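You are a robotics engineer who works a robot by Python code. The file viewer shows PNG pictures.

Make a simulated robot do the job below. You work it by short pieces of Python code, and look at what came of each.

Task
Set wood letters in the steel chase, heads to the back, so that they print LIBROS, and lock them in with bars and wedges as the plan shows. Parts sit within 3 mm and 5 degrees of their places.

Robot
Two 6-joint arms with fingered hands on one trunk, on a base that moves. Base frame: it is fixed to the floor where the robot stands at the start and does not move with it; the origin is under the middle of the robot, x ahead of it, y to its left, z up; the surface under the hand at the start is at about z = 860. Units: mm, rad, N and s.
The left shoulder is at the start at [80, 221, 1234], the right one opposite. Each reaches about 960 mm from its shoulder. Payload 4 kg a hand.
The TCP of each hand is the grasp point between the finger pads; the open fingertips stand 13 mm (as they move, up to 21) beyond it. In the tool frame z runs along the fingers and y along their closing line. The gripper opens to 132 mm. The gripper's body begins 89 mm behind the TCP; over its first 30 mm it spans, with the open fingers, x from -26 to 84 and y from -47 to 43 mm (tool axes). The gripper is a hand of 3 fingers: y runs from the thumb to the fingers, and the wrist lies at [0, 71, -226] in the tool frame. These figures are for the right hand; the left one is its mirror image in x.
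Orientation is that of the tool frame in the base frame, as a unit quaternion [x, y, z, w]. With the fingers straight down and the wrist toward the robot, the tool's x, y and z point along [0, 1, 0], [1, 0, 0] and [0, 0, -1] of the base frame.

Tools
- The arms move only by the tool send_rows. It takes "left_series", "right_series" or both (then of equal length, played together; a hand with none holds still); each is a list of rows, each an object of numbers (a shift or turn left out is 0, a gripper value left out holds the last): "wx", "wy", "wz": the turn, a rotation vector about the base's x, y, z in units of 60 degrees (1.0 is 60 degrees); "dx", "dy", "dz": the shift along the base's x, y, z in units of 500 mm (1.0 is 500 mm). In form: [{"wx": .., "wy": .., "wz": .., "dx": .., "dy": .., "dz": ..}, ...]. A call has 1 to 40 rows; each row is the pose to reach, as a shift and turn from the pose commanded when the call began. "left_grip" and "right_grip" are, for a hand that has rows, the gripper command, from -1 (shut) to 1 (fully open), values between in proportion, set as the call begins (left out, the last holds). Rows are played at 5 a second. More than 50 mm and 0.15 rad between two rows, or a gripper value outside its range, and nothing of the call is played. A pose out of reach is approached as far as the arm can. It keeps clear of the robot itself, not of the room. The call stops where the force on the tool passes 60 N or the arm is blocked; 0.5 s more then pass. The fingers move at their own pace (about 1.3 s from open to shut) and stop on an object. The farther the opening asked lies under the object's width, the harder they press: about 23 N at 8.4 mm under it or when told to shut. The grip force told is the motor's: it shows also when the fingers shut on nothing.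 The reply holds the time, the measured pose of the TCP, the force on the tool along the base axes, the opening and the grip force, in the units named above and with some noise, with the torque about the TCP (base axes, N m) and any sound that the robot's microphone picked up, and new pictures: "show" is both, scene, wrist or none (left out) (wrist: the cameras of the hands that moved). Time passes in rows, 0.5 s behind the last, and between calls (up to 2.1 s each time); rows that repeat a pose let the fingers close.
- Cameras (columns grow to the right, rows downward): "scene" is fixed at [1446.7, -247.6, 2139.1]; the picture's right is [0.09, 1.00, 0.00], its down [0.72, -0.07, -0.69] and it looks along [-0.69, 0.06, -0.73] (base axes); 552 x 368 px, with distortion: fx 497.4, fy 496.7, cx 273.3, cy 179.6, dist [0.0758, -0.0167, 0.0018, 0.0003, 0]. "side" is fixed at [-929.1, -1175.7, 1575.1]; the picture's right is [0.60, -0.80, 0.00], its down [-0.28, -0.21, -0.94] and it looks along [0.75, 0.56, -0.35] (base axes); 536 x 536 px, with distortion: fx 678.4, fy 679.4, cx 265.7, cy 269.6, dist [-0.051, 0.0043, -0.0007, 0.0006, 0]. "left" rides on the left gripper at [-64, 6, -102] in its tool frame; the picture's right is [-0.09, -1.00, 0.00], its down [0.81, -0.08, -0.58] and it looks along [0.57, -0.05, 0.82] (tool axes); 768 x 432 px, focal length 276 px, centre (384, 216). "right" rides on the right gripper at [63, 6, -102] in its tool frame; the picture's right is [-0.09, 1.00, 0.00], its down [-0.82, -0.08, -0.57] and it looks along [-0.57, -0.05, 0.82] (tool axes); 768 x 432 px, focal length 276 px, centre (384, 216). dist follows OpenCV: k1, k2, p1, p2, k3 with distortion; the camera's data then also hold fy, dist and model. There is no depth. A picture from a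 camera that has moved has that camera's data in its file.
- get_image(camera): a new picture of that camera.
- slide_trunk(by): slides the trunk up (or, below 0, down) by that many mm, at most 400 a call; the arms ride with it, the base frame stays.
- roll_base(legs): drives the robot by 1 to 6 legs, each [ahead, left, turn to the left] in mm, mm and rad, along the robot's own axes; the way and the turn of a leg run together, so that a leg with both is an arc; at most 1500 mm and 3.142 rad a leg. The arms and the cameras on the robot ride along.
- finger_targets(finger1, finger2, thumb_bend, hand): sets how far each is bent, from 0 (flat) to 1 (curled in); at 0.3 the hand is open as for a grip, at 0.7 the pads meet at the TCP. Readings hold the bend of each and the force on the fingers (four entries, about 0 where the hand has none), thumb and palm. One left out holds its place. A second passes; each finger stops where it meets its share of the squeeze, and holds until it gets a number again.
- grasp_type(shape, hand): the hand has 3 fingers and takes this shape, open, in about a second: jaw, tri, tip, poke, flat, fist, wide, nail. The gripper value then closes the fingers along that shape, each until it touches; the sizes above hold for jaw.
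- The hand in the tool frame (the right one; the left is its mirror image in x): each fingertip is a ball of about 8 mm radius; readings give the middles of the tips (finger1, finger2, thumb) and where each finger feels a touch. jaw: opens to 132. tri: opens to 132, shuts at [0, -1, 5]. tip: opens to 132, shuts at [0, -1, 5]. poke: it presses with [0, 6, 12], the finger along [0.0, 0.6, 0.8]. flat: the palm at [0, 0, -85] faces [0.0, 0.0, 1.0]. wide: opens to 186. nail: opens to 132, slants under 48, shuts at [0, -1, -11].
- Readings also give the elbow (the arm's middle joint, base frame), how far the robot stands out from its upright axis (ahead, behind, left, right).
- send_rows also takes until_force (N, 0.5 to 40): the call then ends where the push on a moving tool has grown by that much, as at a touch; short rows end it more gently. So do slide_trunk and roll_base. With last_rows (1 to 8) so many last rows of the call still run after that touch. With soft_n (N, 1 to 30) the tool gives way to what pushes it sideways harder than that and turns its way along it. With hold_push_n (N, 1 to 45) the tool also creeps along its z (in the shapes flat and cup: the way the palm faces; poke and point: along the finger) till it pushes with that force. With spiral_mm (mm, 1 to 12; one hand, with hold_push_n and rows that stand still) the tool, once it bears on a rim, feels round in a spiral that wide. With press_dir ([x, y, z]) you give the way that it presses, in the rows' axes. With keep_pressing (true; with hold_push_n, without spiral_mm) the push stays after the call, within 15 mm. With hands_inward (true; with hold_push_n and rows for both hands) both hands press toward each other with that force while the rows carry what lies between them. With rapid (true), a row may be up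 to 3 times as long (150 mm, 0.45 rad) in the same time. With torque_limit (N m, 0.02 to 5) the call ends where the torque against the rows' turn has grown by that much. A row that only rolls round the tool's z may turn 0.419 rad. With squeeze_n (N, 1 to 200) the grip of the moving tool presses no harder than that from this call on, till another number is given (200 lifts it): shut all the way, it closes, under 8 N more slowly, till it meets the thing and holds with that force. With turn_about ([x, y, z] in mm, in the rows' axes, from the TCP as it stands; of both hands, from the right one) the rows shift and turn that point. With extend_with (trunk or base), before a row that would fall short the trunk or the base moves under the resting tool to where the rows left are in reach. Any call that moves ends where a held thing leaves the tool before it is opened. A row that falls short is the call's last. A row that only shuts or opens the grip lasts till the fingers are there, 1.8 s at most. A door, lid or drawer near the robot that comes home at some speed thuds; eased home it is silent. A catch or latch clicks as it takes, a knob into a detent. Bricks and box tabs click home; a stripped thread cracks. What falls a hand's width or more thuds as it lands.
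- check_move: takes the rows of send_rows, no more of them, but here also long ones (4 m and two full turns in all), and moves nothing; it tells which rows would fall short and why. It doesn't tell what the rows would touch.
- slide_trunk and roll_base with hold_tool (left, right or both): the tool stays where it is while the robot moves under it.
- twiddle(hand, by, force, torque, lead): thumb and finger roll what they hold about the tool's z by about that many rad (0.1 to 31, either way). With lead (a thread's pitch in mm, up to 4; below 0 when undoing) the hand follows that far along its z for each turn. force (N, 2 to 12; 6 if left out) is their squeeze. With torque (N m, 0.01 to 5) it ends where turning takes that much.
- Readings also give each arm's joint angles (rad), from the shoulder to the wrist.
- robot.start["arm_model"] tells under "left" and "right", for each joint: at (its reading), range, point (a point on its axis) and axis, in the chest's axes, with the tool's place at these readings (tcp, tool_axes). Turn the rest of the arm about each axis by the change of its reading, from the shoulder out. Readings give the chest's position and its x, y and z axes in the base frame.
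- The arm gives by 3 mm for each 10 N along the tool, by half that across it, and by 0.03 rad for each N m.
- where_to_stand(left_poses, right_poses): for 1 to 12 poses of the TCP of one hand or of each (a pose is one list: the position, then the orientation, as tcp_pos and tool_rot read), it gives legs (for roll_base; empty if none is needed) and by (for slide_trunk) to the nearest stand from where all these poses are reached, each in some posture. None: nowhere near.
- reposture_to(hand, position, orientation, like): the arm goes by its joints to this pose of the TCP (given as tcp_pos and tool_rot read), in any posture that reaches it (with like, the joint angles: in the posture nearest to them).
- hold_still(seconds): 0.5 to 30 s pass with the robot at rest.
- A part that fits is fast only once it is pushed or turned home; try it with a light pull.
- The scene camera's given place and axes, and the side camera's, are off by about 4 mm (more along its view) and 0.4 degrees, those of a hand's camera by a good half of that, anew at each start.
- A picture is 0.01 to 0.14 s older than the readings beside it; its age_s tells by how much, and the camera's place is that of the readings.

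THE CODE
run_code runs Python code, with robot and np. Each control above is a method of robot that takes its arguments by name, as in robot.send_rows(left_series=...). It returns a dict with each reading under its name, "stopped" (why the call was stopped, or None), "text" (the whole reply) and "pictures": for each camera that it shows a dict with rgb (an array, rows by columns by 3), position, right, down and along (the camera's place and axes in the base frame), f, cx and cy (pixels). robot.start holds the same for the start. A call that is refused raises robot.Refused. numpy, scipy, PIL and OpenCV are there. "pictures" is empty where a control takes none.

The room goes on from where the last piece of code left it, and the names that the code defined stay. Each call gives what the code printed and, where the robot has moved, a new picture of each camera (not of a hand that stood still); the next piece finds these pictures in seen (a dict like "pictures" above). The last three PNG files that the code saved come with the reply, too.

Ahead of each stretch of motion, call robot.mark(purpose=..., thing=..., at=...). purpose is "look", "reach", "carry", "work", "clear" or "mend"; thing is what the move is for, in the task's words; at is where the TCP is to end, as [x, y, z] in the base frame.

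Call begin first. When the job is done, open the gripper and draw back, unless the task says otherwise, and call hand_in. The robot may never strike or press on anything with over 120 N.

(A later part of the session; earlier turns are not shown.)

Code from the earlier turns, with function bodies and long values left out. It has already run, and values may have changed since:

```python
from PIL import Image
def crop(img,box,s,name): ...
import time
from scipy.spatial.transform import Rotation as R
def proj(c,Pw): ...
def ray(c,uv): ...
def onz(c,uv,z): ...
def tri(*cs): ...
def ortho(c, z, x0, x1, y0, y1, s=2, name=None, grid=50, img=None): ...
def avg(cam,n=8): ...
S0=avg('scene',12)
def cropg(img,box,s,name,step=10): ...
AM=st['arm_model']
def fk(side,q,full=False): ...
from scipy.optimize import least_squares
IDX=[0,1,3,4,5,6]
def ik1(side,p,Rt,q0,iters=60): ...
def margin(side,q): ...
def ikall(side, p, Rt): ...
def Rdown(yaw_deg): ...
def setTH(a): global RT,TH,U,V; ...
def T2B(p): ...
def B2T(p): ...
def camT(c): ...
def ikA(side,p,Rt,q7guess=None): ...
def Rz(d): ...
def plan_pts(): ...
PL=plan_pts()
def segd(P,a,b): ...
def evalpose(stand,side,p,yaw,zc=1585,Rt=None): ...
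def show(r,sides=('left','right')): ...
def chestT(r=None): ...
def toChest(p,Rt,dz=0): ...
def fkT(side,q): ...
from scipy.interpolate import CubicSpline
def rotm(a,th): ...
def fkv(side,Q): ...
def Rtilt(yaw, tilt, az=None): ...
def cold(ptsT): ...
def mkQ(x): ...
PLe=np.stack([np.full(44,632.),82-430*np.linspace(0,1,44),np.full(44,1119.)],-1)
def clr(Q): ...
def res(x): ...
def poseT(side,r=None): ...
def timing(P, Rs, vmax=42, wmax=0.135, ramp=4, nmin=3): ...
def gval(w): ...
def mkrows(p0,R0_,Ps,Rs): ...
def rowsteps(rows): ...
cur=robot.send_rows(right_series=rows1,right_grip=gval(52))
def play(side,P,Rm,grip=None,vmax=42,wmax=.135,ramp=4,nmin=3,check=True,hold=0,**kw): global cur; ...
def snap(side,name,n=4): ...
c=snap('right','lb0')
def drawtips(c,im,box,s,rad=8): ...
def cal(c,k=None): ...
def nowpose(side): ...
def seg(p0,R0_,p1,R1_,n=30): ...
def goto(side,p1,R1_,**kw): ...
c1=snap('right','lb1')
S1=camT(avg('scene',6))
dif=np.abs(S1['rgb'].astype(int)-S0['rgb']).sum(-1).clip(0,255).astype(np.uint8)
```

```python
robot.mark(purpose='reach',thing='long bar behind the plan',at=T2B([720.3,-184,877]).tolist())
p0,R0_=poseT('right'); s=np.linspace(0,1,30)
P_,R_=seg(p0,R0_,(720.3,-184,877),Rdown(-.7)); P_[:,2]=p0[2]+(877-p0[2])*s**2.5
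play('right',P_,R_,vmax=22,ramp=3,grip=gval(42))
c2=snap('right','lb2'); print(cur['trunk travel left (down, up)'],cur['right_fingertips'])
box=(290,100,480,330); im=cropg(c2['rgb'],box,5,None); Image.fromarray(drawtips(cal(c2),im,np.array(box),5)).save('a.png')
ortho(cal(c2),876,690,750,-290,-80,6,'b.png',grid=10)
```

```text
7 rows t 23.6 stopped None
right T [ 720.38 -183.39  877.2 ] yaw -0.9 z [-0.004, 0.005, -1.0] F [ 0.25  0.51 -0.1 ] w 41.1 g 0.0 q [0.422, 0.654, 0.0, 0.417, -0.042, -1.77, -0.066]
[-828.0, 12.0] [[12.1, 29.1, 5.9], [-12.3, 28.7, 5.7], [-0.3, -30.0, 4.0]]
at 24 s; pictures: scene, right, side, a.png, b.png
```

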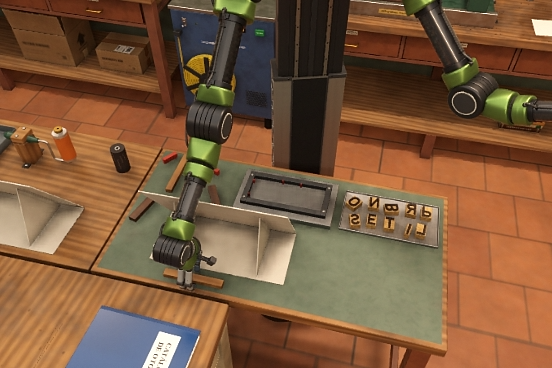

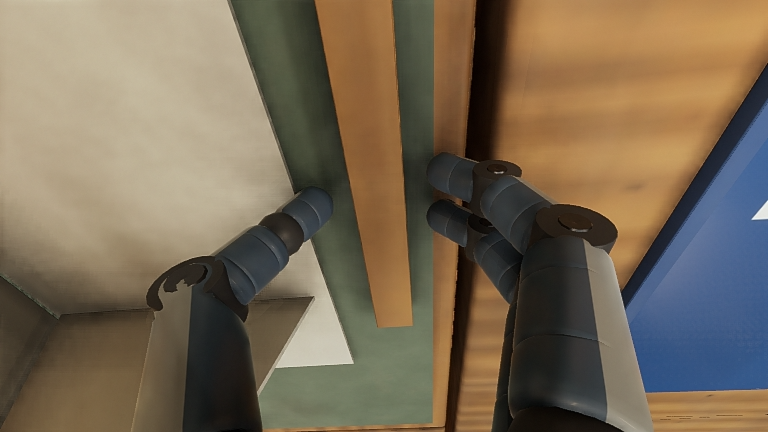

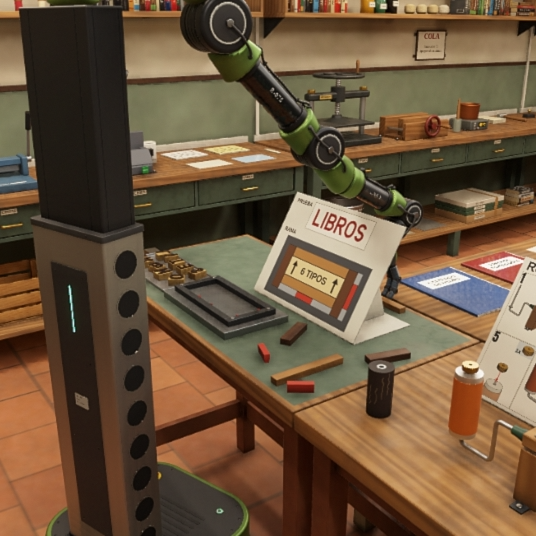

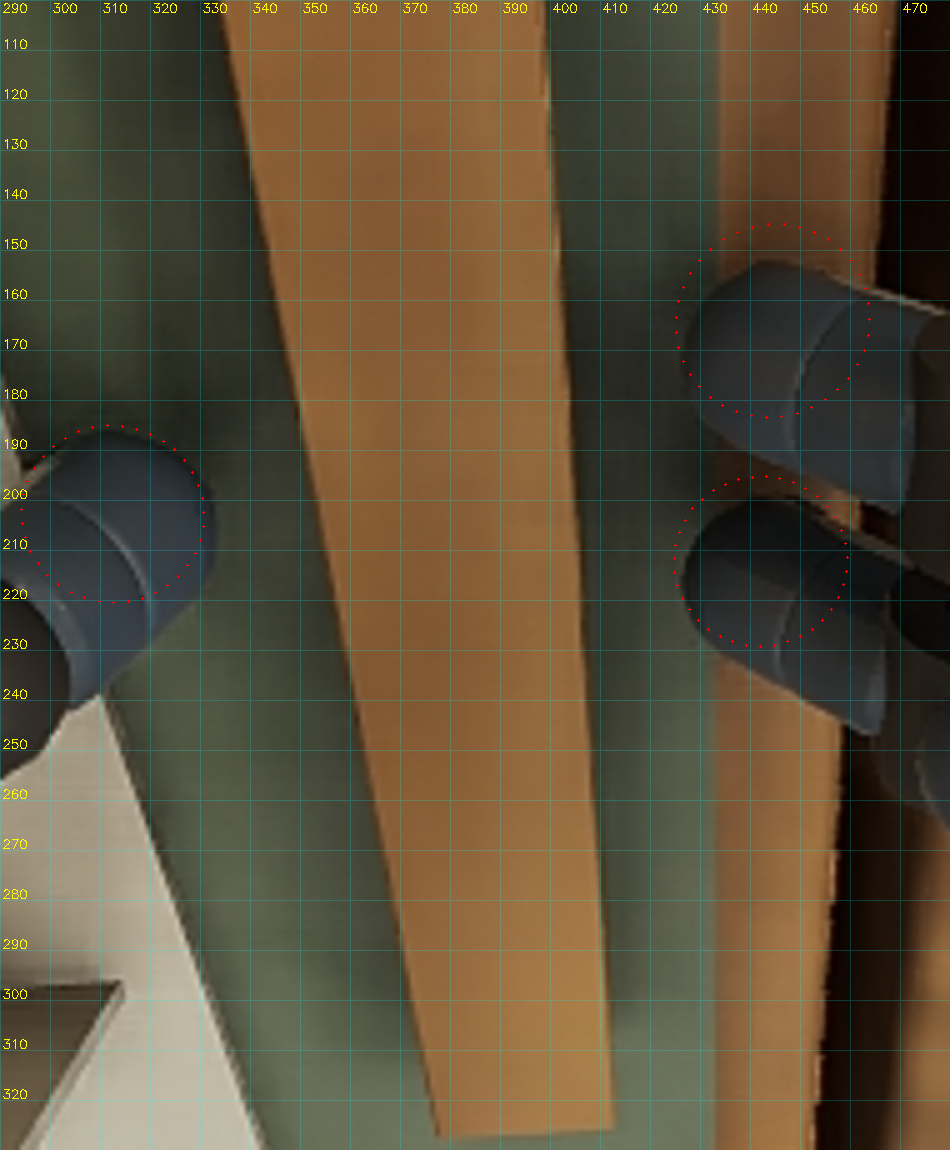

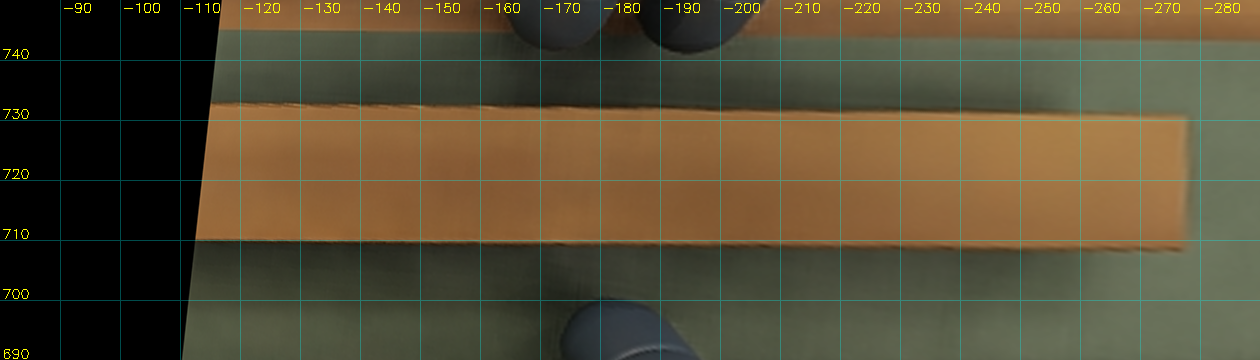

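```python
cropg(c2['rgb'],(290,280,440,380),9,'a.png')
for f in (lambda x:x,cal):
    a,b,d=f(c),f(c1),f(c2)
    print('foot',tri((a,(349,363.7)),(b,(367.5,399)),(d,(353,363.2))),'fin',tri((a,(323.7,323.2)),(b,(342,357.3)),(d,(314.3,296.3))))
    print('bar',tri((b,(389,380.5)),(d,(377.6,327.2))),tri((b,(414.8,379.8)),(d,(412.8,325.8))))
print(c2['Rt'].T@(c2['position']-c2['tcp']))
```

```text
foot (array([ 677.9 , -342.51,  863.89]), [array([0.4, 0.7]), array([-0. , -0.1]), array([-0.3, -1.1])]) fin (array([ 666.54, -260.66,  862.09]), [array([0.2, 0.9]), array([ 0.2, -0.5]), array([-0.4, -0.8])])
bar (array([ 705.77, -283.02,  873.18]), [array([ 0., -0.]), array([-0.1,  0. ])]) (array([ 728.63, -284.65,  872.7 ]), [array([0.2, 0. ]), array([-0.3,  0. ])])
foot (array([ 679.58, -342.62,  862.9 ]), [array([0.2, 0.6]), array([ 0., -0.]), array([-0.2, -0.9])]) fin (array([ 668.3 , -260.1 ,  861.37]), [array([0.1, 0.7]), array([ 0.3, -0.4]), array([-0.4, -0.6])])
bar (array([ 707.55, -282.35,  872.41]), [array([ 0.1, -0. ]), array([-0.1,  0. ])]) (array([ 730.42, -283.98,  871.92]), [array([ 0.2, -0. ]), array([-0.3,  0. ])])
[  62.76    6.43 -102.61]
at 24 s; pictures: a.png
```

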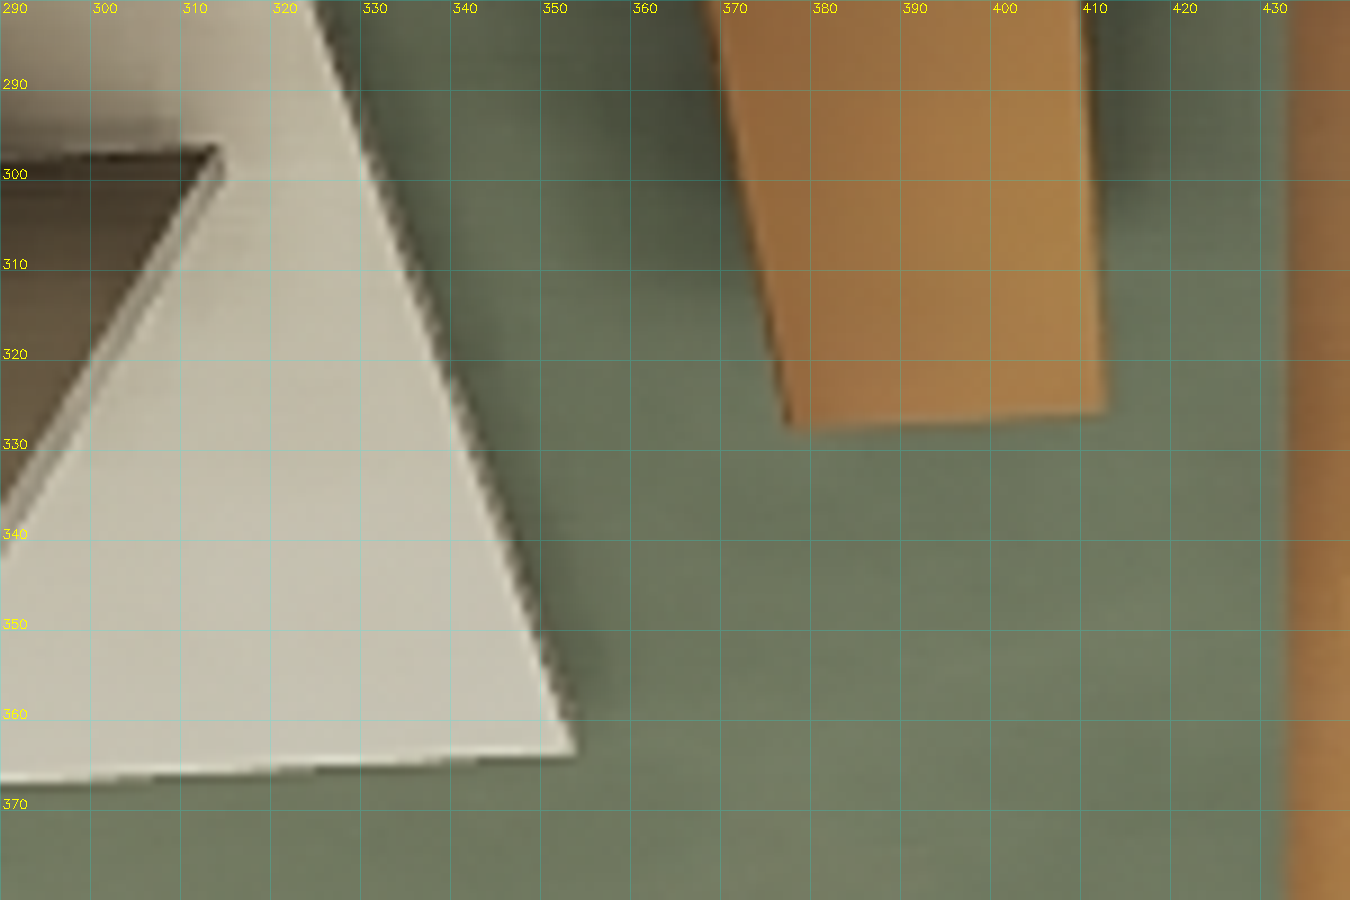

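```python
cur=robot.slide_trunk(by=-3,until_force=3); show(cur,['right'])
Z=dict(dx=0,dy=0,dz=0)
cur=robot.send_rows(right_series=[Z],right_grip=-1,squeeze_n=12); show(cur,['right']); print(cur['text'])
c3=snap('right','lb3')
box=(290,100,480,330); im=cropg(c3['rgb'],box,5,None); Image.fromarray(drawtips(cal(c3),im,np.array(box),5)).save('a.png')
```

```text
t 24.4 stopped None
right T [ 721.11 -183.35  874.5 ] yaw -0.8 z [-0.003, 0.002, -1.0] F [-0.62 -0.64  0.5 ] w 41.1 g 0.0 q [0.421, 0.649, 0.0, 0.429, -0.042, -1.775, -0.065]
t 26.1 stopped None
right T [ 720.92 -183.42  874.2 ] yaw -0.9 z [-0.003, 0.002, -1.0] F [0.6 0.1 0.1] w 19.3 g 11.8 q [0.422, 0.649, 0.0, 0.428, -0.042, -1.775, -0.065]
time: 26.1
left_tcp_pos: [643.7, 691.3, 1186.1]
left_tool_rot: [0.685, 0.685, 0.248, -0.004]
left_wrist_force: [0.2, 0.0, 0.3]
left_mean force: [0.11, 0.1, 0.06]
left_wrist_torque: [-0.02, -0.02, 0.0]
left_gripper_width: 131.9
left_grip_force: 0.0
left_shape: jaw
left_bend: [0.3, 0.3, 0.3]
left_finger forces: [0.0, 0.0, 0.0, 0.1, 0.0, 0.0]
left_fingertips: [[-12.2, 73.2, 5.1], [11.7, 74.2, 5.5], [-0.2, -75.1, 3.7]]
left_joint angles: [0.716, 0.649, 0.0, 1.363, -0.532, -2.021, -0.826]
left_elbow: [384.1, 394.7, 1296.5]
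right_tcp_pos: [620.5, -410.3, 874.2]
right_tool_rot: [0.82, 0.573, 0.0, -0.002]
right_wrist_force: [0.6, -0.1, 0.1]
right_mean force: [0.09, -0.05, 0.38]
right_wrist_torque: [-0.01, -0.01, 0.01]
right_gripper_width: 19.3
right_grip_force: 11.8
right_shape: jaw
right_bend: [0.65, 0.65, 0.63]
right_finger forces: [5.6, 5.6, 0.0, 0.1, 11.2, 0.0]
right_fingertips: [[12.1, 16.6, 4.2], [-12.0, 15.5, 5.0], [0.2, -17.4, 3.2]]
right_touch: [[11.0, 10.5, 5.5], [-12.2, 11.1, 4.5], [0.3, -11.5, 3.6]]
right_joint angles: [0.422, 0.649, 0.0, 0.428, -0.042, -1.775, -0.065]
right_elbow: [422.5, -322.1, 1298.1]
right joints allow a turn about the tool's z of: [3.142, -2.967]
trunk travel left (down, up): [-825.0, 15.0]
robot x, y, heading: [111.6, 5.6, -0.002]
stands out: [642.0, 290.0, 705.0, 498.0]
chest position: [117.5, 7.4, 1573.5]
chest axes: [[1.0, 0.0001, -0.003], [-0.0001, 1.0, -0.0004], [0.003, 0.0004, 1.0]]
at 26 s; pictures: scene, right, left, side, a.png
```

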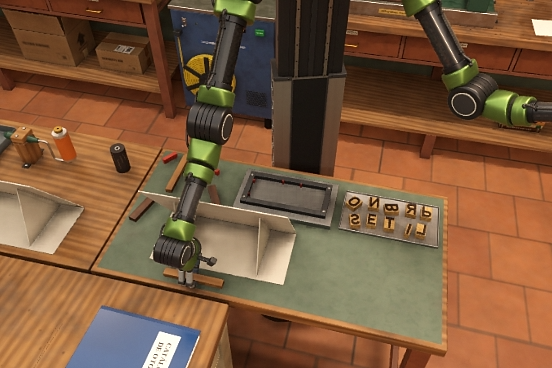

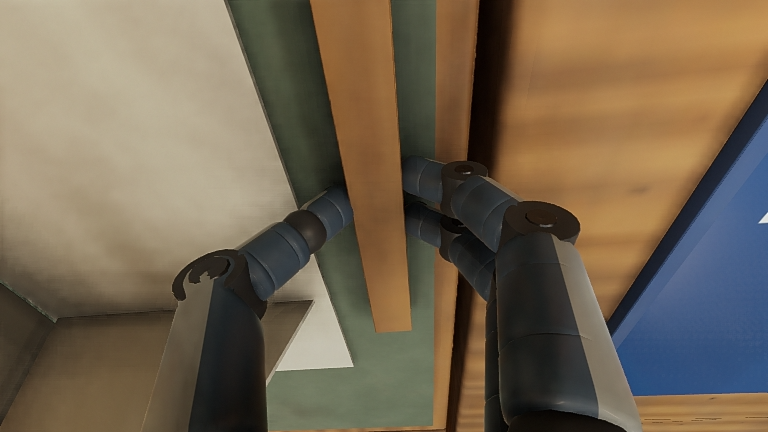

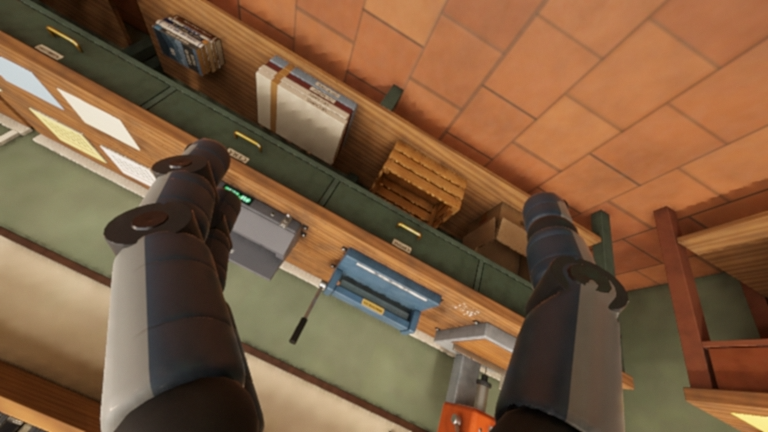

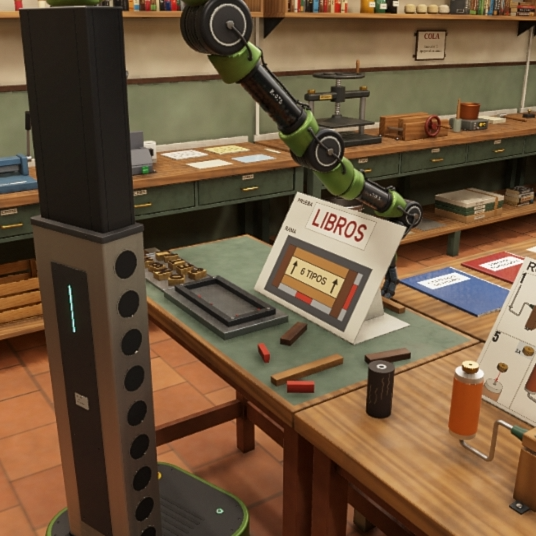

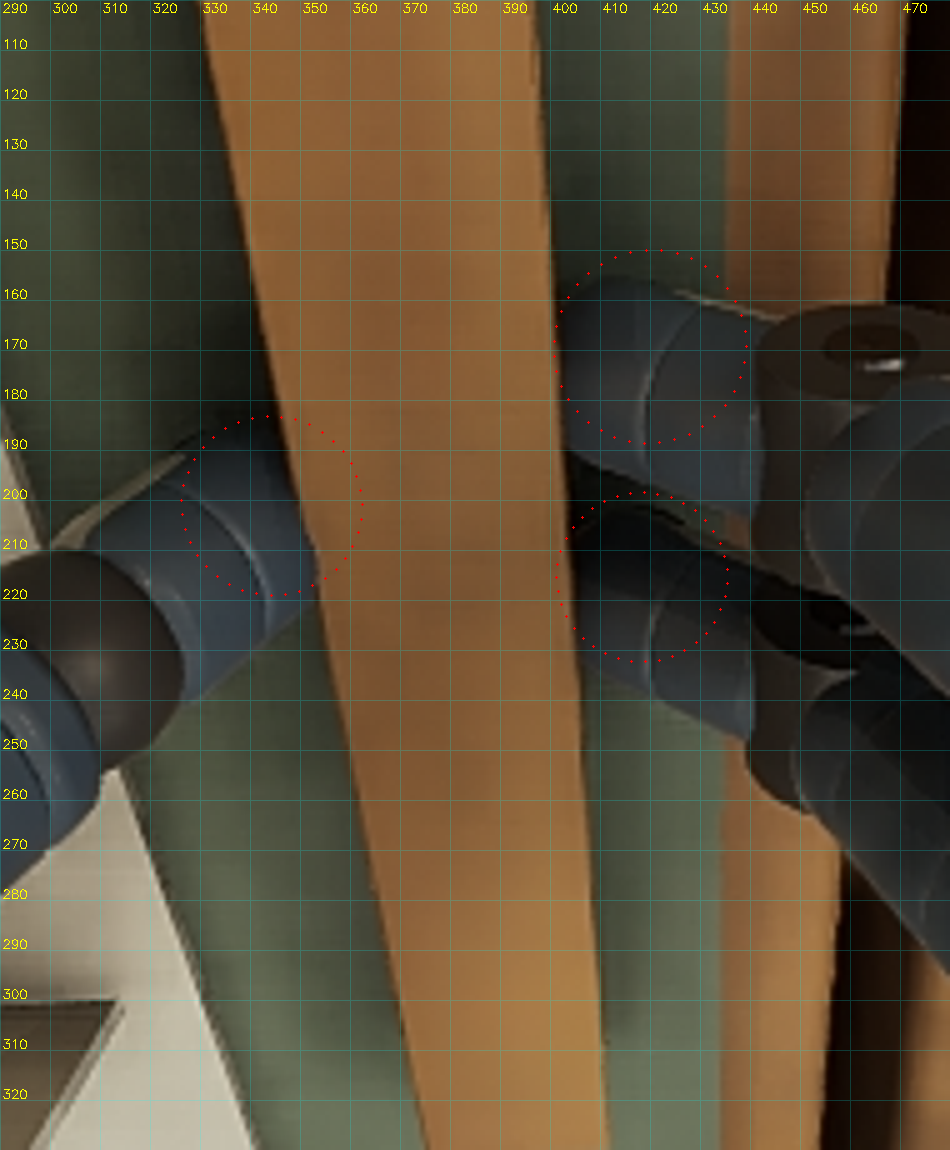

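```python
def ev(stand,side,p,yaw,zc=1582):
    e=evalpose(stand,side,p,yaw,zc)
    if e is None: return None
    q,m,cl,el=e
    dx=max(el[0]+58,-290-el[0],0); dy=max(abs(el[1])-120,0); col=np.hypot(dx,dy)
    return min(m.min(),(col-90)/200,(cl-75)/200),q[6]
zp=902
jobs={
'lightB':('right',[(None,((384,25,zp),y)) for y in (0,180)]),
'darkA':('right',[(((398,-222,874),g),((340,130,zp),y)) for g,y in ((31,0),(31,180),(-149,0),(-149,180),(121,90),(121,-90),(-59,90),(-59,-90))]),
'lightA':('right',[(((322,-382,874),g),((312,25,zp),y)) for g in (90,-90) for y in (0,180)]),
'darkB':('right',[(((512,-436,874),g),((340,-80,zp),y)) for g in (-16,164) for y in (0,180)]),
'W1':('right',[(((280,-272,880),g),((340,-100,zp+5),y)) for g in (-17,163) for y in (90,-90)]),
'W2':('right',[(((260,-441,880),g),((295,25,zp+5),y)) for g in (49,-131) for y in (0,180)]),
'S':('left',[(((398,254,880),g),((350,100,zp+3),y)) for g,y in ((7,0),(187,180))]),
'Srev':('left',[(((398,254,880),g),((350,100,zp+3),y)) for g,y in ((7,180),(187,0))]),
'O':('left',[(((326,243,880),g),((350,66,zp+3),y)) for g in (-32,148) for y in (0,180)]),
'R':('left',[(((312,427,880),g),((350,32,zp+3),y)) for g,y in ((0,180),(180,0))]),
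'B':('left',[(((320,366,880),g),((350,0,zp+3),y)) for g,y in ((-78,0),(102,180))]),
'I':('left',[(((400,425,880),g),((350,-25,zp+3),y)) for g in (-9,171) for y in (0,180)]),
'L':('left',[(((388,463,880),g),((350,-50,zp+3),y)) for g,y in ((-4,180),(176,0))]),
}
def evstand(sd):
    cache={}; out={}
    def E(side,a):
        k=(side,a)
        if k not in cache: cache[k]=ev(sd,side,*a)
        return cache[k]
    for k,(side,opts) in jobs.items():
        bst=(-9,None,0)
        for g,p_ in opts:
            e2=E(side,p_); e1=E(side,g) if g else (9,0)
            if e1 is None or e2 is None: continue
            m=min(e1[0],e2[0],.12); d=abs(e1[1]-e2[1]); sc=m-.012*d
            if bst[1] is None or sc>bst[0]-.012*bst[2]: bst=(m,(g[1] if g else 0,p_[1]),d)
        out[k]=bst
    return out
t0=time.time(); RES=[]
for h in (-10,5,19):
  for bu in (-120,-60,0,50):
    for bv in (-80,-30,20,70):
        o=evstand((bu,bv,h)); RES.append((min(v[0] for v in o.values()),sum(v[2] for v in o.values()),(bu,bv,h),o))
RES.sort(key=lambda a:-a[0]); print(time.time()-t0)
for m,d,sd,o in RES[:10]: print('%.2f %.1f'%(m,d),sd,' '.join('%s:%.2f%s'%(k,v[0],v[1]) for k,v in o.items()))
```

```text
14.97151231765747
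-0.01 26.6 (0, 70, 19) lightB:0.12(0, 180) darkA:0.12(31, 180) lightA:0.12(90, 180) darkB:-0.01(164, 180) W1:0.11(163, 90) W2:0.12(49, 180) S:0.12(187, 180) Srev:0.03(7, 180) O:0.12(148, 180) R:0.09(180, 0) B:0.12(-78, 0) I:0.12(171, 0) L:0.12(176, 0)
-0.02 22.2 (0, 20, 19) lightB:0.12(0, 180) darkA:0.07(31, 180) lightA:0.02(-90, 0) darkB:0.12(-16, 180) W1:-0.02(-17, 90) W2:0.12(49, 180) S:0.10(187, 180) Srev:0.02(7, 180) O:0.12(148, 180) R:0.02(180, 0) B:0.12(102, 180) I:0.12(-9, 180) L:0.12(176, 0)
-0.02 24.1 (-120, -30, 5) lightB:0.12(0, 0) darkA:0.12(-59, -90) lightA:0.12(90, 180) darkB:0.01(164, 180) W1:0.05(163, 90) W2:0.12(49, 180) S:-0.02(7, 0) Srev:0.12(7, 180) O:0.10(-32, 180) R:0.12(0, 180) B:0.12(102, 180) I:0.12(171, 0) L:0.12(176, 0)
-0.03 32.7 (50, -80, 19) lightB:0.12(0, 180) darkA:0.12(121, -90) lightA:0.09(-90, 0) darkB:0.12(164, 180) W1:0.12(163, -90) W2:0.03(-131, 0) S:0.12(187, 180) Srev:-0.03(7, 180) O:0.09(-32, 180) R:0.12(0, 180) B:0.12(102, 180) I:0.12(-9, 180) L:0.12(-4, 180)
-0.03 26.3 (0, -80, 5) lightB:0.12(0, 0) darkA:0.12(121, 90) lightA:0.12(-90, 0) darkB:0.12(-16, 180) W1:0.12(163, -90) W2:0.04(-131, 0) S:0.12(187, 180) Srev:-0.03(7, 180) O:0.10(-32, 180) R:0.12(0, 180) B:0.12(102, 180) I:0.12(-9, 180) L:0.12(-4, 180)
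-0.03 21.7 (50, 70, 19) lightB:0.12(0, 180) darkA:0.12(31, 180) lightA:0.12(90, 180) darkB:0.12(-16, 180) W1:0.07(-17, 90) W2:0.12(49, 180) S:0.12(187, 180) Srev:-0.03(7, 180) O:0.12(148, 180) R:-0.03(0, 180) B:0.12(102, 180) I:0.12(171, 0) L:0.12(176, 0)
-0.03 22.8 (50, 70, 5) lightB:0.12(0, 180) darkA:0.09(31, 180) lightA:0.03(-90, 180) darkB:0.12(-16, 180) W1:-0.01(-17, 90) W2:0.12(49, 180) S:0.12(187, 180) Srev:-0.03(187, 0) O:0.12(148, 180) R:-0.00(0, 180) B:0.08(-78, 0) I:0.06(171, 0) L:0.09(176, 0)
-0.04 23.6 (-60, 70, -10) lightB:0.12(0, 180) darkA:0.12(121, 90) lightA:0.12(90, 180) darkB:0.12(164, 180) W1:-0.02(163, -90) W2:0.12(49, 180) S:0.12(187, 180) Srev:-0.04(7, 180) O:-0.03(-32, 0) R:-0.01(0, 180) B:0.12(102, 180) I:0.09(171, 0) L:0.12(176, 0)
-0.04 25.3 (-60, -80, -10) lightB:0.12(0, 180) darkA:0.12(-59, -90) lightA:0.12(-90, 0) darkB:-0.04(164, 180) W1:0.12(163, 90) W2:0.12(-131, 0) S:0.02(187, 180) Srev:-0.01(7, 180) O:0.12(-32, 180) R:0.12(0, 180) B:0.12(102, 180) I:0.12(-9, 180) L:0.12(-4, 180)
-0.04 25.6 (50, 20, 19) lightB:0.12(0, 180) darkA:0.09(31, 180) lightA:0.01(90, 180) darkB:0.11(-16, 180) W1:0.12(163, 90) W2:0.12(49, 180) S:0.11(187, 180) Srev:-0.04(7, 180) O:0.12(148, 180) R:0.01(0, 180) B:0.12(102, 180) I:0.12(171, 180) L:0.10(176, 0)
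at 26 s; pictures: none, as the robot has not moved
```

```python
GEO={}
for side in ('left','right'):
    p_,R_,pts,axs=fk(side,np.zeros(7),True); axs=axs/np.maximum(np.linalg.norm(axs,axis=1),1e-9)[:,None]
    GEO[side]=dict(p=p_,R=R_,pts=pts,axs=axs,wt=R_.T@(pts[5]-p_))
def rax(a,t): 
    K=np.array([[0,-a[2],a[1]],[a[2],0,-a[0]],[-a[1],a[0],0]]); return np.eye(3)+np.sin(t)*K+(1-np.cos(t))*K@K
def sang(a,x,y):
    x=x-a*(a@x);y=y-a*(a@y); return np.arctan2(a@np.cross(x,y),x@y)
def ikA(side,p,Rt,q7guess=None,want=False):
    g=GEO[side]; pts,ax=g['pts'],g['axs']; w=p+Rt@g['wt']; S=pts[1]
    fwd=np.cross(ax[1],[0,0,-1.]); fwd*=np.sign(fwd[0])
    q=np.zeros(7); q[0]=sang(ax[0],fwd,w-S); R1=rax(ax[0],q[0]); wl=R1.T@(w-S)
    a=pts[3]-S; b=pts[5]-pts[3]; la,lb,d=np.linalg.norm(a),np.linalg.norm(b),np.linalg.norm(wl)
    cs=(d*d-la*la-lb*lb)/(2*la*lb)
    if cs>.9995: return q,False
    q[3]=np.arccos(cs)-sang(ax[3],a,b); R4=rax(ax[3],q[3]); q[1]=sang(ax[1],a+R4@b,wl)
    R14=R1@rax(ax[1],q[1])@R4; W=R14.T@Rt@g['R'].T
    t=W@ax[6]; q[5]=-np.arccos(np.clip(t@ax[4]*np.sign(ax[4]@ax[6]),-1,1))
    R6=rax(ax[5],q[5]); q[4]=sang(ax[4],R6@ax[6],t); W7=(rax(ax[4],q[4])@R6).T@W; q[6]=sang(ax[6],ax[5],W7@ax[5])
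    return q,True
print(ikA('right',*toChest(*poseT('right'))),cur['right_joint angles']); print(ikA('left',*toChest(*poseT('left'))),cur['left_joint angles'])
def ev(stand,side,p,yaw,zc=1584):
    bu,bv,h=stand; Q=Rz(h); o=np.array([bu,bv,zc])+Q@np.array([3.7,1.3,0])
    q,ok=ikA(side,Q.T@(np.array(p,float)-o),Q.T@Rdown(yaw))
    if not ok: return None
    g=GEO[side]; el=g['pts'][1]+rax(g['axs'][0],q[0])@rax(g['axs'][1],q[1])@(g['pts'][3]-g['pts'][1])
    dx=max(el[0]+58,-290-el[0],0); dy=max(abs(el[1])-120,0); col=np.hypot(dx,dy)
    return min(margin(side,q).min(),(col-90)/200,q[3]-.42),q[6]
t0=time.time(); RES=[]
for h in (-20,-5,10,19,30):
  for bu in (-160,-120,-80,-40,0,40):
    for bv in (-120,-80,-40,0,40,80):
        o=evstand((bu,bv,h)); RES.append((min(v[0] for v in o.values()),sum(v[2] for v in o.values()),(bu,bv,h),o))
RES.sort(key=lambda a:-(a[0]-.004*a[1])); print(time.time()-t0)
for m,d,sd,o in RES[:14]: print('%.2f %.1f'%(m,d),sd,' '.join('%s:%.2f%s%.1f'%(k,v[0],v[1],v[2]) for k,v in o.items()))
```

```text
(array([ 0.42,  0.68,  0.  ,  0.36, -0.04, -1.74, -0.06]), True) [0.422, 0.649, 0.0, 0.428, -0.042, -1.775, -0.065]
(array([ 0.71,  0.65,  0.  ,  1.35, -0.53, -2.02, -0.82]), True) [0.716, 0.649, 0.0, 1.363, -0.532, -2.021, -0.826]
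8.328428030014038
0.04 21.3 (40, 40, 30) lightB:0.12(0, 180)1.9 darkA:0.12(-149, 0)0.5 lightA:0.12(90, 180)0.9 darkB:0.10(-16, 180)1.7 W1:0.12(-17, 90)0.3 W2:0.07(49, 180)0.5 S:0.12(187, 180)0.4 Srev:0.04(7, 180)2.6 O:0.12(148, 180)4.6 R:0.05(180, 0)1.8 B:0.12(102, 180)3.4 I:0.12(-9, 0)1.1 L:0.12(-4, 180)1.6
0.03 26.9 (0, 40, 19) lightB:0.12(0, 180)2.1 darkA:0.10(31, 180)1.1 lightA:0.07(90, 180)0.2 darkB:0.12(164, 180)4.8 W1:0.05(163, 90)3.1 W2:0.12(49, 180)0.1 S:0.12(187, 180)0.4 Srev:0.03(7, 180)2.5 O:0.12(148, 180)4.6 R:0.05(180, 0)1.8 B:0.12(102, 180)3.4 I:0.12(-9, 0)1.1 L:0.12(-4, 180)1.6
-0.01 22.7 (40, 0, 30) lightB:0.12(0, 180)1.8 darkA:0.04(-59, -90)1.9 lightA:0.12(90, 180)0.8 darkB:0.11(-16, 180)1.4 W1:0.10(-17, 90)0.2 W2:0.12(49, 180)0.4 S:-0.01(187, 180)0.5 Srev:0.03(7, 180)2.6 O:0.12(148, 180)4.6 R:0.05(0, 180)1.8 B:0.12(102, 180)3.4 I:0.12(-9, 180)1.7 L:0.12(-4, 180)1.6
-0.00 24.6 (0, 0, 30) lightB:0.12(0, 180)2.0 darkA:0.10(31, 180)1.0 lightA:0.12(90, 180)0.4 darkB:0.12(-16, 180)1.8 W1:0.08(163, 90)2.7 W2:0.12(49, 180)0.1 S:-0.00(187, 180)0.4 Srev:0.12(7, 180)2.7 O:0.12(148, 180)4.7 R:0.09(0, 180)1.9 B:0.12(102, 180)3.5 I:0.12(171, 0)1.7 L:0.12(176, 0)1.7
-0.02 23.2 (40, 80, 19) lightB:0.12(0, 180)2.1 darkA:0.12(31, 180)0.9 lightA:0.12(90, 180)0.6 darkB:-0.02(-16, 180)2.3 W1:0.12(163, 90)2.8 W2:0.12(49, 180)0.2 S:0.12(187, 180)0.4 Srev:-0.01(7, 180)2.5 O:0.12(148, 180)4.7 R:0.00(180, 0)1.7 B:0.12(-78, 0)2.0 I:0.12(171, 0)1.6 L:0.12(176, 0)1.6
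-0.00 26.6 (0, -80, 10) lightB:0.11(0, 0)0.8 darkA:0.12(121, 90)1.1 lightA:0.11(-90, 0)0.0 darkB:0.11(-16, 180)1.9 W1:0.12(163, -90)4.0 W2:0.12(-131, 0)0.1 S:0.12(187, 180)5.7 Srev:-0.00(7, 180)2.7 O:0.10(-32, 180)1.9 R:0.12(0, 180)1.8 B:0.12(102, 180)3.3 I:0.12(-9, 180)1.6 L:0.12(-4, 180)1.6
-0.02 23.4 (40, 40, 19) lightB:0.12(0, 180)2.0 darkA:0.12(31, 180)1.0 lightA:0.05(90, 180)0.5 darkB:0.12(-16, 180)1.8 W1:0.12(163, 90)2.7 W2:0.12(49, 180)0.2 S:0.12(187, 180)0.5 Srev:-0.02(7, 180)2.5 O:0.12(148, 180)4.5 R:0.02(180, 0)1.6 B:0.12(102, 180)3.3 I:0.11(171, 0)1.5 L:0.12(176, 0)1.5
-0.00 29.1 (-120, -80, -5) lightB:0.12(0, 180)2.1 darkA:0.12(-59, -90)0.9 lightA:0.12(90, 180)0.6 darkB:-0.00(164, 180)0.7 W1:0.12(163, 90)1.5 W2:0.12(-131, 0)0.9 S:0.02(187, 180)5.8 Srev:0.02(7, 180)2.8 O:0.12(-32, 180)2.1 R:0.12(0, 180)2.1 B:0.12(102, 180)3.6 I:0.12(171, 180)4.4 L:0.00(176, 0)1.5
-0.02 23.8 (40, 80, 10) lightB:0.12(0, 180)2.1 darkA:0.12(31, 180)1.0 lightA:0.07(90, 180)0.3 darkB:0.12(164, 180)4.9 W1:0.01(-17, 90)0.6 W2:0.12(49, 180)0.0 S:0.12(187, 180)0.4 Srev:-0.02(187, 0)3.2 O:0.12(148, 180)4.6 R:-0.02(0, 180)1.6 B:0.11(-78, 0)2.0 I:0.12(171, 0)1.5 L:0.12(176, 0)1.4
-0.03 23.7 (40, 0, 19) lightB:0.12(0, 180)1.9 darkA:0.10(-59, -90)1.7 lightA:0.02(-90, 0)0.4 darkB:0.10(-16, 180)1.6 W1:0.10(163, 90)2.6 W2:0.12(49, 180)0.1 S:-0.00(187, 180)0.6 Srev:-0.03(7, 180)2.5 O:0.12(148, 180)4.4 R:0.04(0, 180)1.7 B:0.12(102, 180)3.3 I:0.12(-9, 180)1.5 L:0.12(-4, 180)1.5
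-0.03 24.1 (0, 80, 10) lightB:0.12(0, 180)2.3 darkA:0.12(31, 180)1.2 lightA:0.12(90, 180)0.0 darkB:0.12(164, 180)5.1 W1:-0.02(-17, 90)0.8 W2:0.12(49, 180)0.3 S:0.12(187, 180)0.4 Srev:-0.00(7, 180)2.5 O:0.12(148, 180)4.6 R:-0.03(0, 180)1.7 B:0.12(-78, 0)2.0 I:0.12(171, 0)1.6 L:0.12(176, 0)1.6
-0.03 25.0 (-40, -40, -5) lightB:0.12(0, 0)0.6 darkA:0.12(-59, -90)1.2 lightA:0.12(90, 180)0.5 darkB:-0.03(164, 0)2.5 W1:0.12(163, 90)1.6 W2:0.12(49, 180)0.8 S:0.08(187, 180)5.6 Srev:-0.03(7, 180)2.6 O:0.07(-32, 180)1.8 R:0.11(0, 180)1.7 B:0.12(102, 180)3.2 I:0.12(-9, 180)1.5 L:0.12(-4, 180)1.5
-0.04 23.9 (-40, 40, 19) lightB:0.12(0, 180)2.2 darkA:0.10(31, 180)1.2 lightA:0.12(90, 180)0.0 darkB:0.09(164, 180)5.1 W1:-0.04(-17, 90)0.8 W2:0.12(49, 180)0.4 S:0.12(187, 180)0.4 Srev:0.12(7, 180)2.6 O:0.12(148, 180)4.7 R:0.11(180, 0)1.9 B:0.12(-78, 0)1.9 I:0.12(-9, 0)0.9 L:0.10(-4, 180)1.7
-0.06 20.3 (40, 80, -20) lightB:0.12(0, 180)2.4 darkA:0.12(-59, -90)1.3 lightA:0.12(90, 180)0.4 darkB:0.12(164, 180)5.3 W1:-0.04(163, -90)1.3 W2:0.12(49, 180)0.7 S:-0.06(7, 0)0.6 Srev:-0.06(7, 180)2.0 O:0.01(-32, 0)1.1 R:0.08(0, 180)1.0 B:0.10(102, 180)2.5 I:0.08(-9, 180)1.0 L:0.12(176, 0)0.8
at 26 s; pictures: none, as the robot has not moved
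```

```python
jobs2={k:[(s_,g,p_) for g,p_ in o] for k,(s_,o) in jobs.items()}
for k in ('S','Srev','O','B'): jobs2[k]+=[('right',g,p_) for s_,g,p_ in jobs2[k]]
def turn(sd,side,g,p_):
    if g is None: return abs(p_[1])
    bu,bv,h=sd; sh=np.array([bu,bv,0])+Rz(h)@np.array([80,221 if side=='left' else -221,0])
    def rho(a):
        w=np.array(a[0])+71*np.array([np.cos(np.radians(a[1])),np.sin(np.radians(a[1])),0]); az=np.degrees(np.arctan2(w[1]-sh[1],w[0]-sh[0])); return az+(a[1]-az+180)%360-180
    return rho(p_)-rho(g)
def evstand(sd):
    cache={}; out={}
    def E(side,a):
        k=(side,a)
        if k not in cache: cache[k]=ev(sd,side,*a)
        return cache[k]
    for k,opts in jobs2.items():
        bst=(-9,-9,None,0)
        for side,g,p_ in opts:
            e2=E(side,p_); e1=E(side,g) if g else (9,0)
            if e1 is None or e2 is None: continue
            m=min(e1[0],e2[0]); d=turn(sd,side,g,p_); sc=min(m-.07,0)*2000-abs(d)
            if bst[2] is None or sc>bst[0]: bst=(sc,m,(side[0],g[1] if g else 0,p_[1]),d)
        out[k]=bst if bst[2] else (-999,-9,None,0)
    return out
t0=time.time(); RES=[]
for h in (0,10,19,25,32,40):
  for bu in (-60,-30,0,30,60):
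    for bv in (-40,-10,15,40,65,90):
        o=evstand((bu,bv,h)); RES.append((sum(v[0]*(.5 if k[0]=='S' else 1) for k,v in o.items()),(bu,bv,h),o))
RES.sort(key=lambda a:-a[0]); print(time.time()-t0)
for m,sd,o in RES[:10]: print('%d'%m,sd,' '.join('%s:%.2f%s%d'%(k,v[1],str(v[2]).replace(' ','').replace("'",''),v[3]) for k,v in o.items()))
```

```text
12.968447923660278
-1245 (30, -10, 32) lightB:0.01(r,0,0)0 darkA:0.05(r,-59,-90)-31 lightA:0.11(r,90,0)-90 darkB:0.11(r,-16,180)196 W1:0.08(r,-17,90)107 W2:0.11(r,49,0)-49 S:0.12(r,7,0)-7 Srev:0.30(r,7,180)173 O:0.08(r,-32,0)32 R:0.08(l,0,180)-180 B:0.05(l,-78,0)78 I:0.08(l,-9,0)9 L:0.13(l,176,0)-176
-1275 (30, 40, 25) lightB:0.38(r,0,180)180 darkA:0.11(r,31,0)-31 lightA:0.15(r,90,180)90 darkB:0.20(r,-16,180)196 W1:0.07(r,-17,90)107 W2:0.07(r,49,0)-49 S:0.19(l,187,180)-6 Srev:0.25(r,7,180)173 O:0.37(r,148,180)32 R:0.05(l,180,0)-180 B:0.09(l,-78,0)78 I:0.12(l,-9,0)9 L:0.13(l,-4,180)-176
-1326 (30, 15, 32) lightB:-0.01(r,0,0)0 darkA:0.03(r,31,0)-31 lightA:0.09(r,90,0)-90 darkB:0.16(r,-16,180)196 W1:0.10(r,-17,90)107 W2:0.07(r,49,0)-49 S:0.09(r,7,0)-7 Srev:0.26(r,7,180)173 O:0.34(r,148,180)32 R:0.05(l,0,180)-179 B:0.08(l,-78,0)78 I:0.13(l,-9,0)9 L:0.18(l,176,0)-176
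-1365 (60, -10, 32) lightB:0.05(r,0,0)0 darkA:0.04(r,-59,-90)-31 lightA:0.18(r,90,0)-90 darkB:0.09(r,-16,180)196 W1:0.10(r,-17,90)107 W2:-0.01(r,49,0)-49 S:0.16(r,7,0)-7 Srev:0.31(r,7,180)173 O:0.13(r,-32,0)32 R:0.06(l,0,180)-180 B:0.07(r,-78,0)78 I:0.05(l,-9,0)9 L:0.21(l,-4,180)-176
-1381 (60, 65, 25) lightB:0.49(r,0,180)180 darkA:0.02(r,31,0)-31 lightA:0.08(r,90,0)-90 darkB:0.07(r,-16,180)195 W1:0.13(r,-17,90)107 W2:0.11(r,49,0)-49 S:0.33(l,187,180)-7 Srev:0.21(r,7,180)173 O:0.31(r,148,180)32 R:0.06(l,180,0)-180 B:0.11(l,-78,0)78 I:0.05(l,-9,0)9 L:0.20(l,176,0)-176
-1393 (60, 40, 25) lightB:-0.00(r,0,0)0 darkA:0.01(r,-59,-90)-31 lightA:0.11(r,90,0)-90 darkB:0.15(r,-16,180)196 W1:0.12(r,-17,90)107 W2:0.13(r,49,0)-48 S:0.21(l,187,180)-7 Srev:0.25(r,7,180)173 O:0.07(r,-32,0)32 R:0.03(l,180,0)-180 B:0.07(l,-78,0)78 I:0.08(l,-9,0)9 L:0.09(l,-4,180)-175
-1401 (60, 15, 25) lightB:0.02(r,0,0)0 darkA:0.04(r,-59,-90)-31 lightA:0.13(r,90,0)-90 darkB:0.11(r,-16,180)196 W1:0.05(r,-17,90)107 W2:0.16(r,49,0)-49 S:0.08(l,187,180)-6 Srev:0.30(r,7,180)173 O:0.10(r,-32,0)32 R:0.02(l,0,180)-180 B:0.03(l,-78,0)78 I:0.07(l,-9,0)9 L:0.12(l,-4,180)-176
-1417 (60, -40, 32) lightB:0.08(r,0,0)0 darkA:-0.04(r,-59,-90)-31 lightA:0.20(r,90,0)-90 darkB:0.04(r,-16,0)16 W1:0.04(r,-17,90)107 W2:0.03(r,49,0)-49 S:0.19(r,7,0)-7 Srev:0.36(r,7,180)173 O:0.16(r,-32,0)32 R:0.09(l,0,180)-180 B:0.10(r,-78,0)78 I:0.01(l,-9,0)9 L:0.17(l,-4,180)-176
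-1421 (30, 15, 25) lightB:-0.01(r,0,0)0 darkA:0.09(r,31,0)-31 lightA:0.08(r,90,0)-90 darkB:0.14(r,-16,180)196 W1:0.02(r,-17,90)107 W2:0.09(r,49,0)-48 S:0.07(l,187,180)-7 Srev:0.30(r,7,180)173 O:0.38(r,148,180)32 R:0.03(l,0,180)-179 B:0.06(l,-78,0)78 I:0.09(l,-9,0)9 L:0.16(l,-4,180)-176
-1435 (0, 15, 25) lightB:0.31(r,0,180)180 darkA:0.09(r,31,0)-31 lightA:0.07(r,90,180)90 darkB:0.20(r,-16,180)196 W1:0.01(r,-17,90)107 W2:0.04(r,49,0)-49 S:0.07(l,187,180)-6 Srev:0.26(r,7,180)173 O:0.39(r,148,180)32 R:0.05(l,0,180)-180 B:0.09(l,-78,0)78 I:0.14(l,-9,0)9 L:0.16(l,-4,180)-175
at 26 s; pictures: none, as the robot has not moved
```

```python
robot.mark(purpose='carry',thing='long bar to the back of the chase',at=T2B([384,22,903]).tolist())
cur=robot.slide_trunk(by=13); show(cur,['right']); print(cur['trunk travel left (down, up)'],cur['right_touch'])
def optpath(side,qe,held=(),nk=8,N=56,seedf=None,lift=60):
    q0=np.array(cur[side+'_joint angles']); rg=np.array(AM[side]['range']); kn=np.linspace(0,1,nk); ss=np.linspace(0,1,N)
    pA,RA,_=fkT(side,q0)
    def mk(x,s):
        K=np.zeros((nk,7)); K[0]=q0;K[-1]=qe; K[1:-1][:,IDX]=x.reshape(nk-2,6)
        return CubicSpline(kn,K,bc_type='natural')(s)
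    sx=1 if side=='right' else -1
    offs=[[0,0,0],[0,55,-20],[0,-55,-20],[70*sx,0,-100],[0,0,-100]]
    def clr(Q):
        p,Rm,pts=fkv(side,Q); w=pts[:,5];e=pts[:,3]
        hand=np.stack([p+Rm@np.array(o_,float) for o_ in offs+list(held)],1)
        dh=np.linalg.norm(hand[:,:,None]-PL2[None,None],axis=-1).min(-1)
        dw=np.linalg.norm(w[:,None]-PL2[None],axis=-1).min(-1)
        fa=np.stack([e+(w-e)*t for t in np.linspace(0,1,12)],1)
        df=np.linalg.norm(fa[:,:,None]-PLe[None,None],axis=-1).min((-1,-2))
        return p,Rm,pts,dh,dw,df,hand
    def res(x):
        Q=mk(x,ss); p,Rm,pts,dh,dw,df,hand=clr(Q)
        dp=np.diff(p,axis=0)/40; dR=(Rm[1:]-Rm[:-1]).reshape(-1,9)/1.414/.15; dq=np.diff(Q,axis=0)/.25
        mg=np.minimum(Q-rg[:,0],rg[:,1]-Q)[:,IDX]; ramp=np.minimum(1,np.minimum(ss,1-ss)*7)
        pl=np.r_[np.maximum(0,(45+35*ramp)[:,None]-dh).ravel(),np.maximum(0,125-dw),np.maximum(0,70+15*ramp-df)]/6
        low=np.maximum(0,pA[2]+lift*np.minimum(1,ss*7)-3-hand[:,[0]+list(range(5,hand.shape[1])),2]).ravel()/5
        col=np.maximum(0,110-cold(pts[:,3]))/10
        return np.r_[dp.ravel(),dR.ravel(),dq.ravel(),(np.maximum(0,.07-mg)*30).ravel(),pl,low,col,(np.diff(dp,axis=0)*3).ravel()]
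    K=q0+(qe-q0)*kn[1:-1,None]
    if seedf: K=seedf(K,kn[1:-1])
    o=least_squares(res,K[:,IDX].ravel(),max_nfev=30); Q=mk(o.x,ss); p,Rm,pts,dh,dw,df,hand=clr(Q)
    for i in list(range(0,N,4))+[N-1]: print(i,Q[i,IDX],p[i].round(0),Rm[i][:,2],'h%d w%d f%d c%d'%(dh[i].min(),dw[i],df[i],cold(pts[i,3])))
    return fkv(side,mk(o.x,np.linspace(0,1,200)))[:2]
fin=np.array([[600+65*a*1.0+(-120*b)*(1-a)*0,v_,857+(1-a)*205*1.0] for v_ in (0,-255) for a in np.linspace(0,1,8) for b in (0,)])
PL2=np.r_[PLe,PL[::5],fin]
qe,ok=ikA('right',*toChest((440,-15,1010),Rdown(174))); print(qe,ok)
def seed(K,k): K[:,3]+=.7*np.sin(np.pi*k); K[:,1]+=.3*np.sin(np.pi*k); return K
Pd,Rd=optpath('right',qe,held=([93,0,8],[-93,0,8],[45,0,8],[-45,0,8]),seedf=seed)
```

```text
t 27.2 stopped None
right T [ 721.03 -184.33  887.1 ] yaw -0.8 z [-0.003, 0.002, -1.0] F [ 0.05 -1.04 -0.5 ] w 19.3 g 11.6 q [0.422, 0.641, 0.0, 0.447, -0.044, -1.785, -0.066]
[-838.0, 2.0] [[11.0, 9.9, 5.0], [-11.8, 10.6, 5.6], [0.2, -12.4, 4.4]]
[-0.51 -0.56  0.    2.21 -0.58 -1.25 -2.12] True
Traceback (most recent call last):
  File "code30", line 37, in <module>
    Pd,Rd=optpath('right',qe,held=([93,0,8],[-93,0,8],[45,0,8],[-45,0,8]),seedf=seed)
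          ~~~~~~~^^^^^^^^^^^^^^^^^^^^^^^^^^^^^^^^^^^^^^^^^^^^^^^^^^^^^^^^^^^^^^^^^^^^
  File "code30", line 30, in optpath
    o=least_squares(res,K[:,IDX].ravel(),max_nfev=30); Q=mk(o.x,ss); p,Rm,pts,dh,dw,df,hand=clr(Q)
  File "code30", line 25, in res
    low=np.maximum(0,pA[2]+lift*np.minimum(1,ss*7)-3-hand[:,[0]+list(range(5,hand.shape[1])),2]).ravel()/5
                     ~~~~~~~~~~~~~~~~~~~~~~~~~~~~~~~^~~~~~~~~~~~~~~~~~~~~~~~~~~~~~~~~~~~~~~~~~~
ValueError: operands could not be broadcast together with shapes (56,) (56,5)
at 27 s; pictures: scene, right, left, side
```

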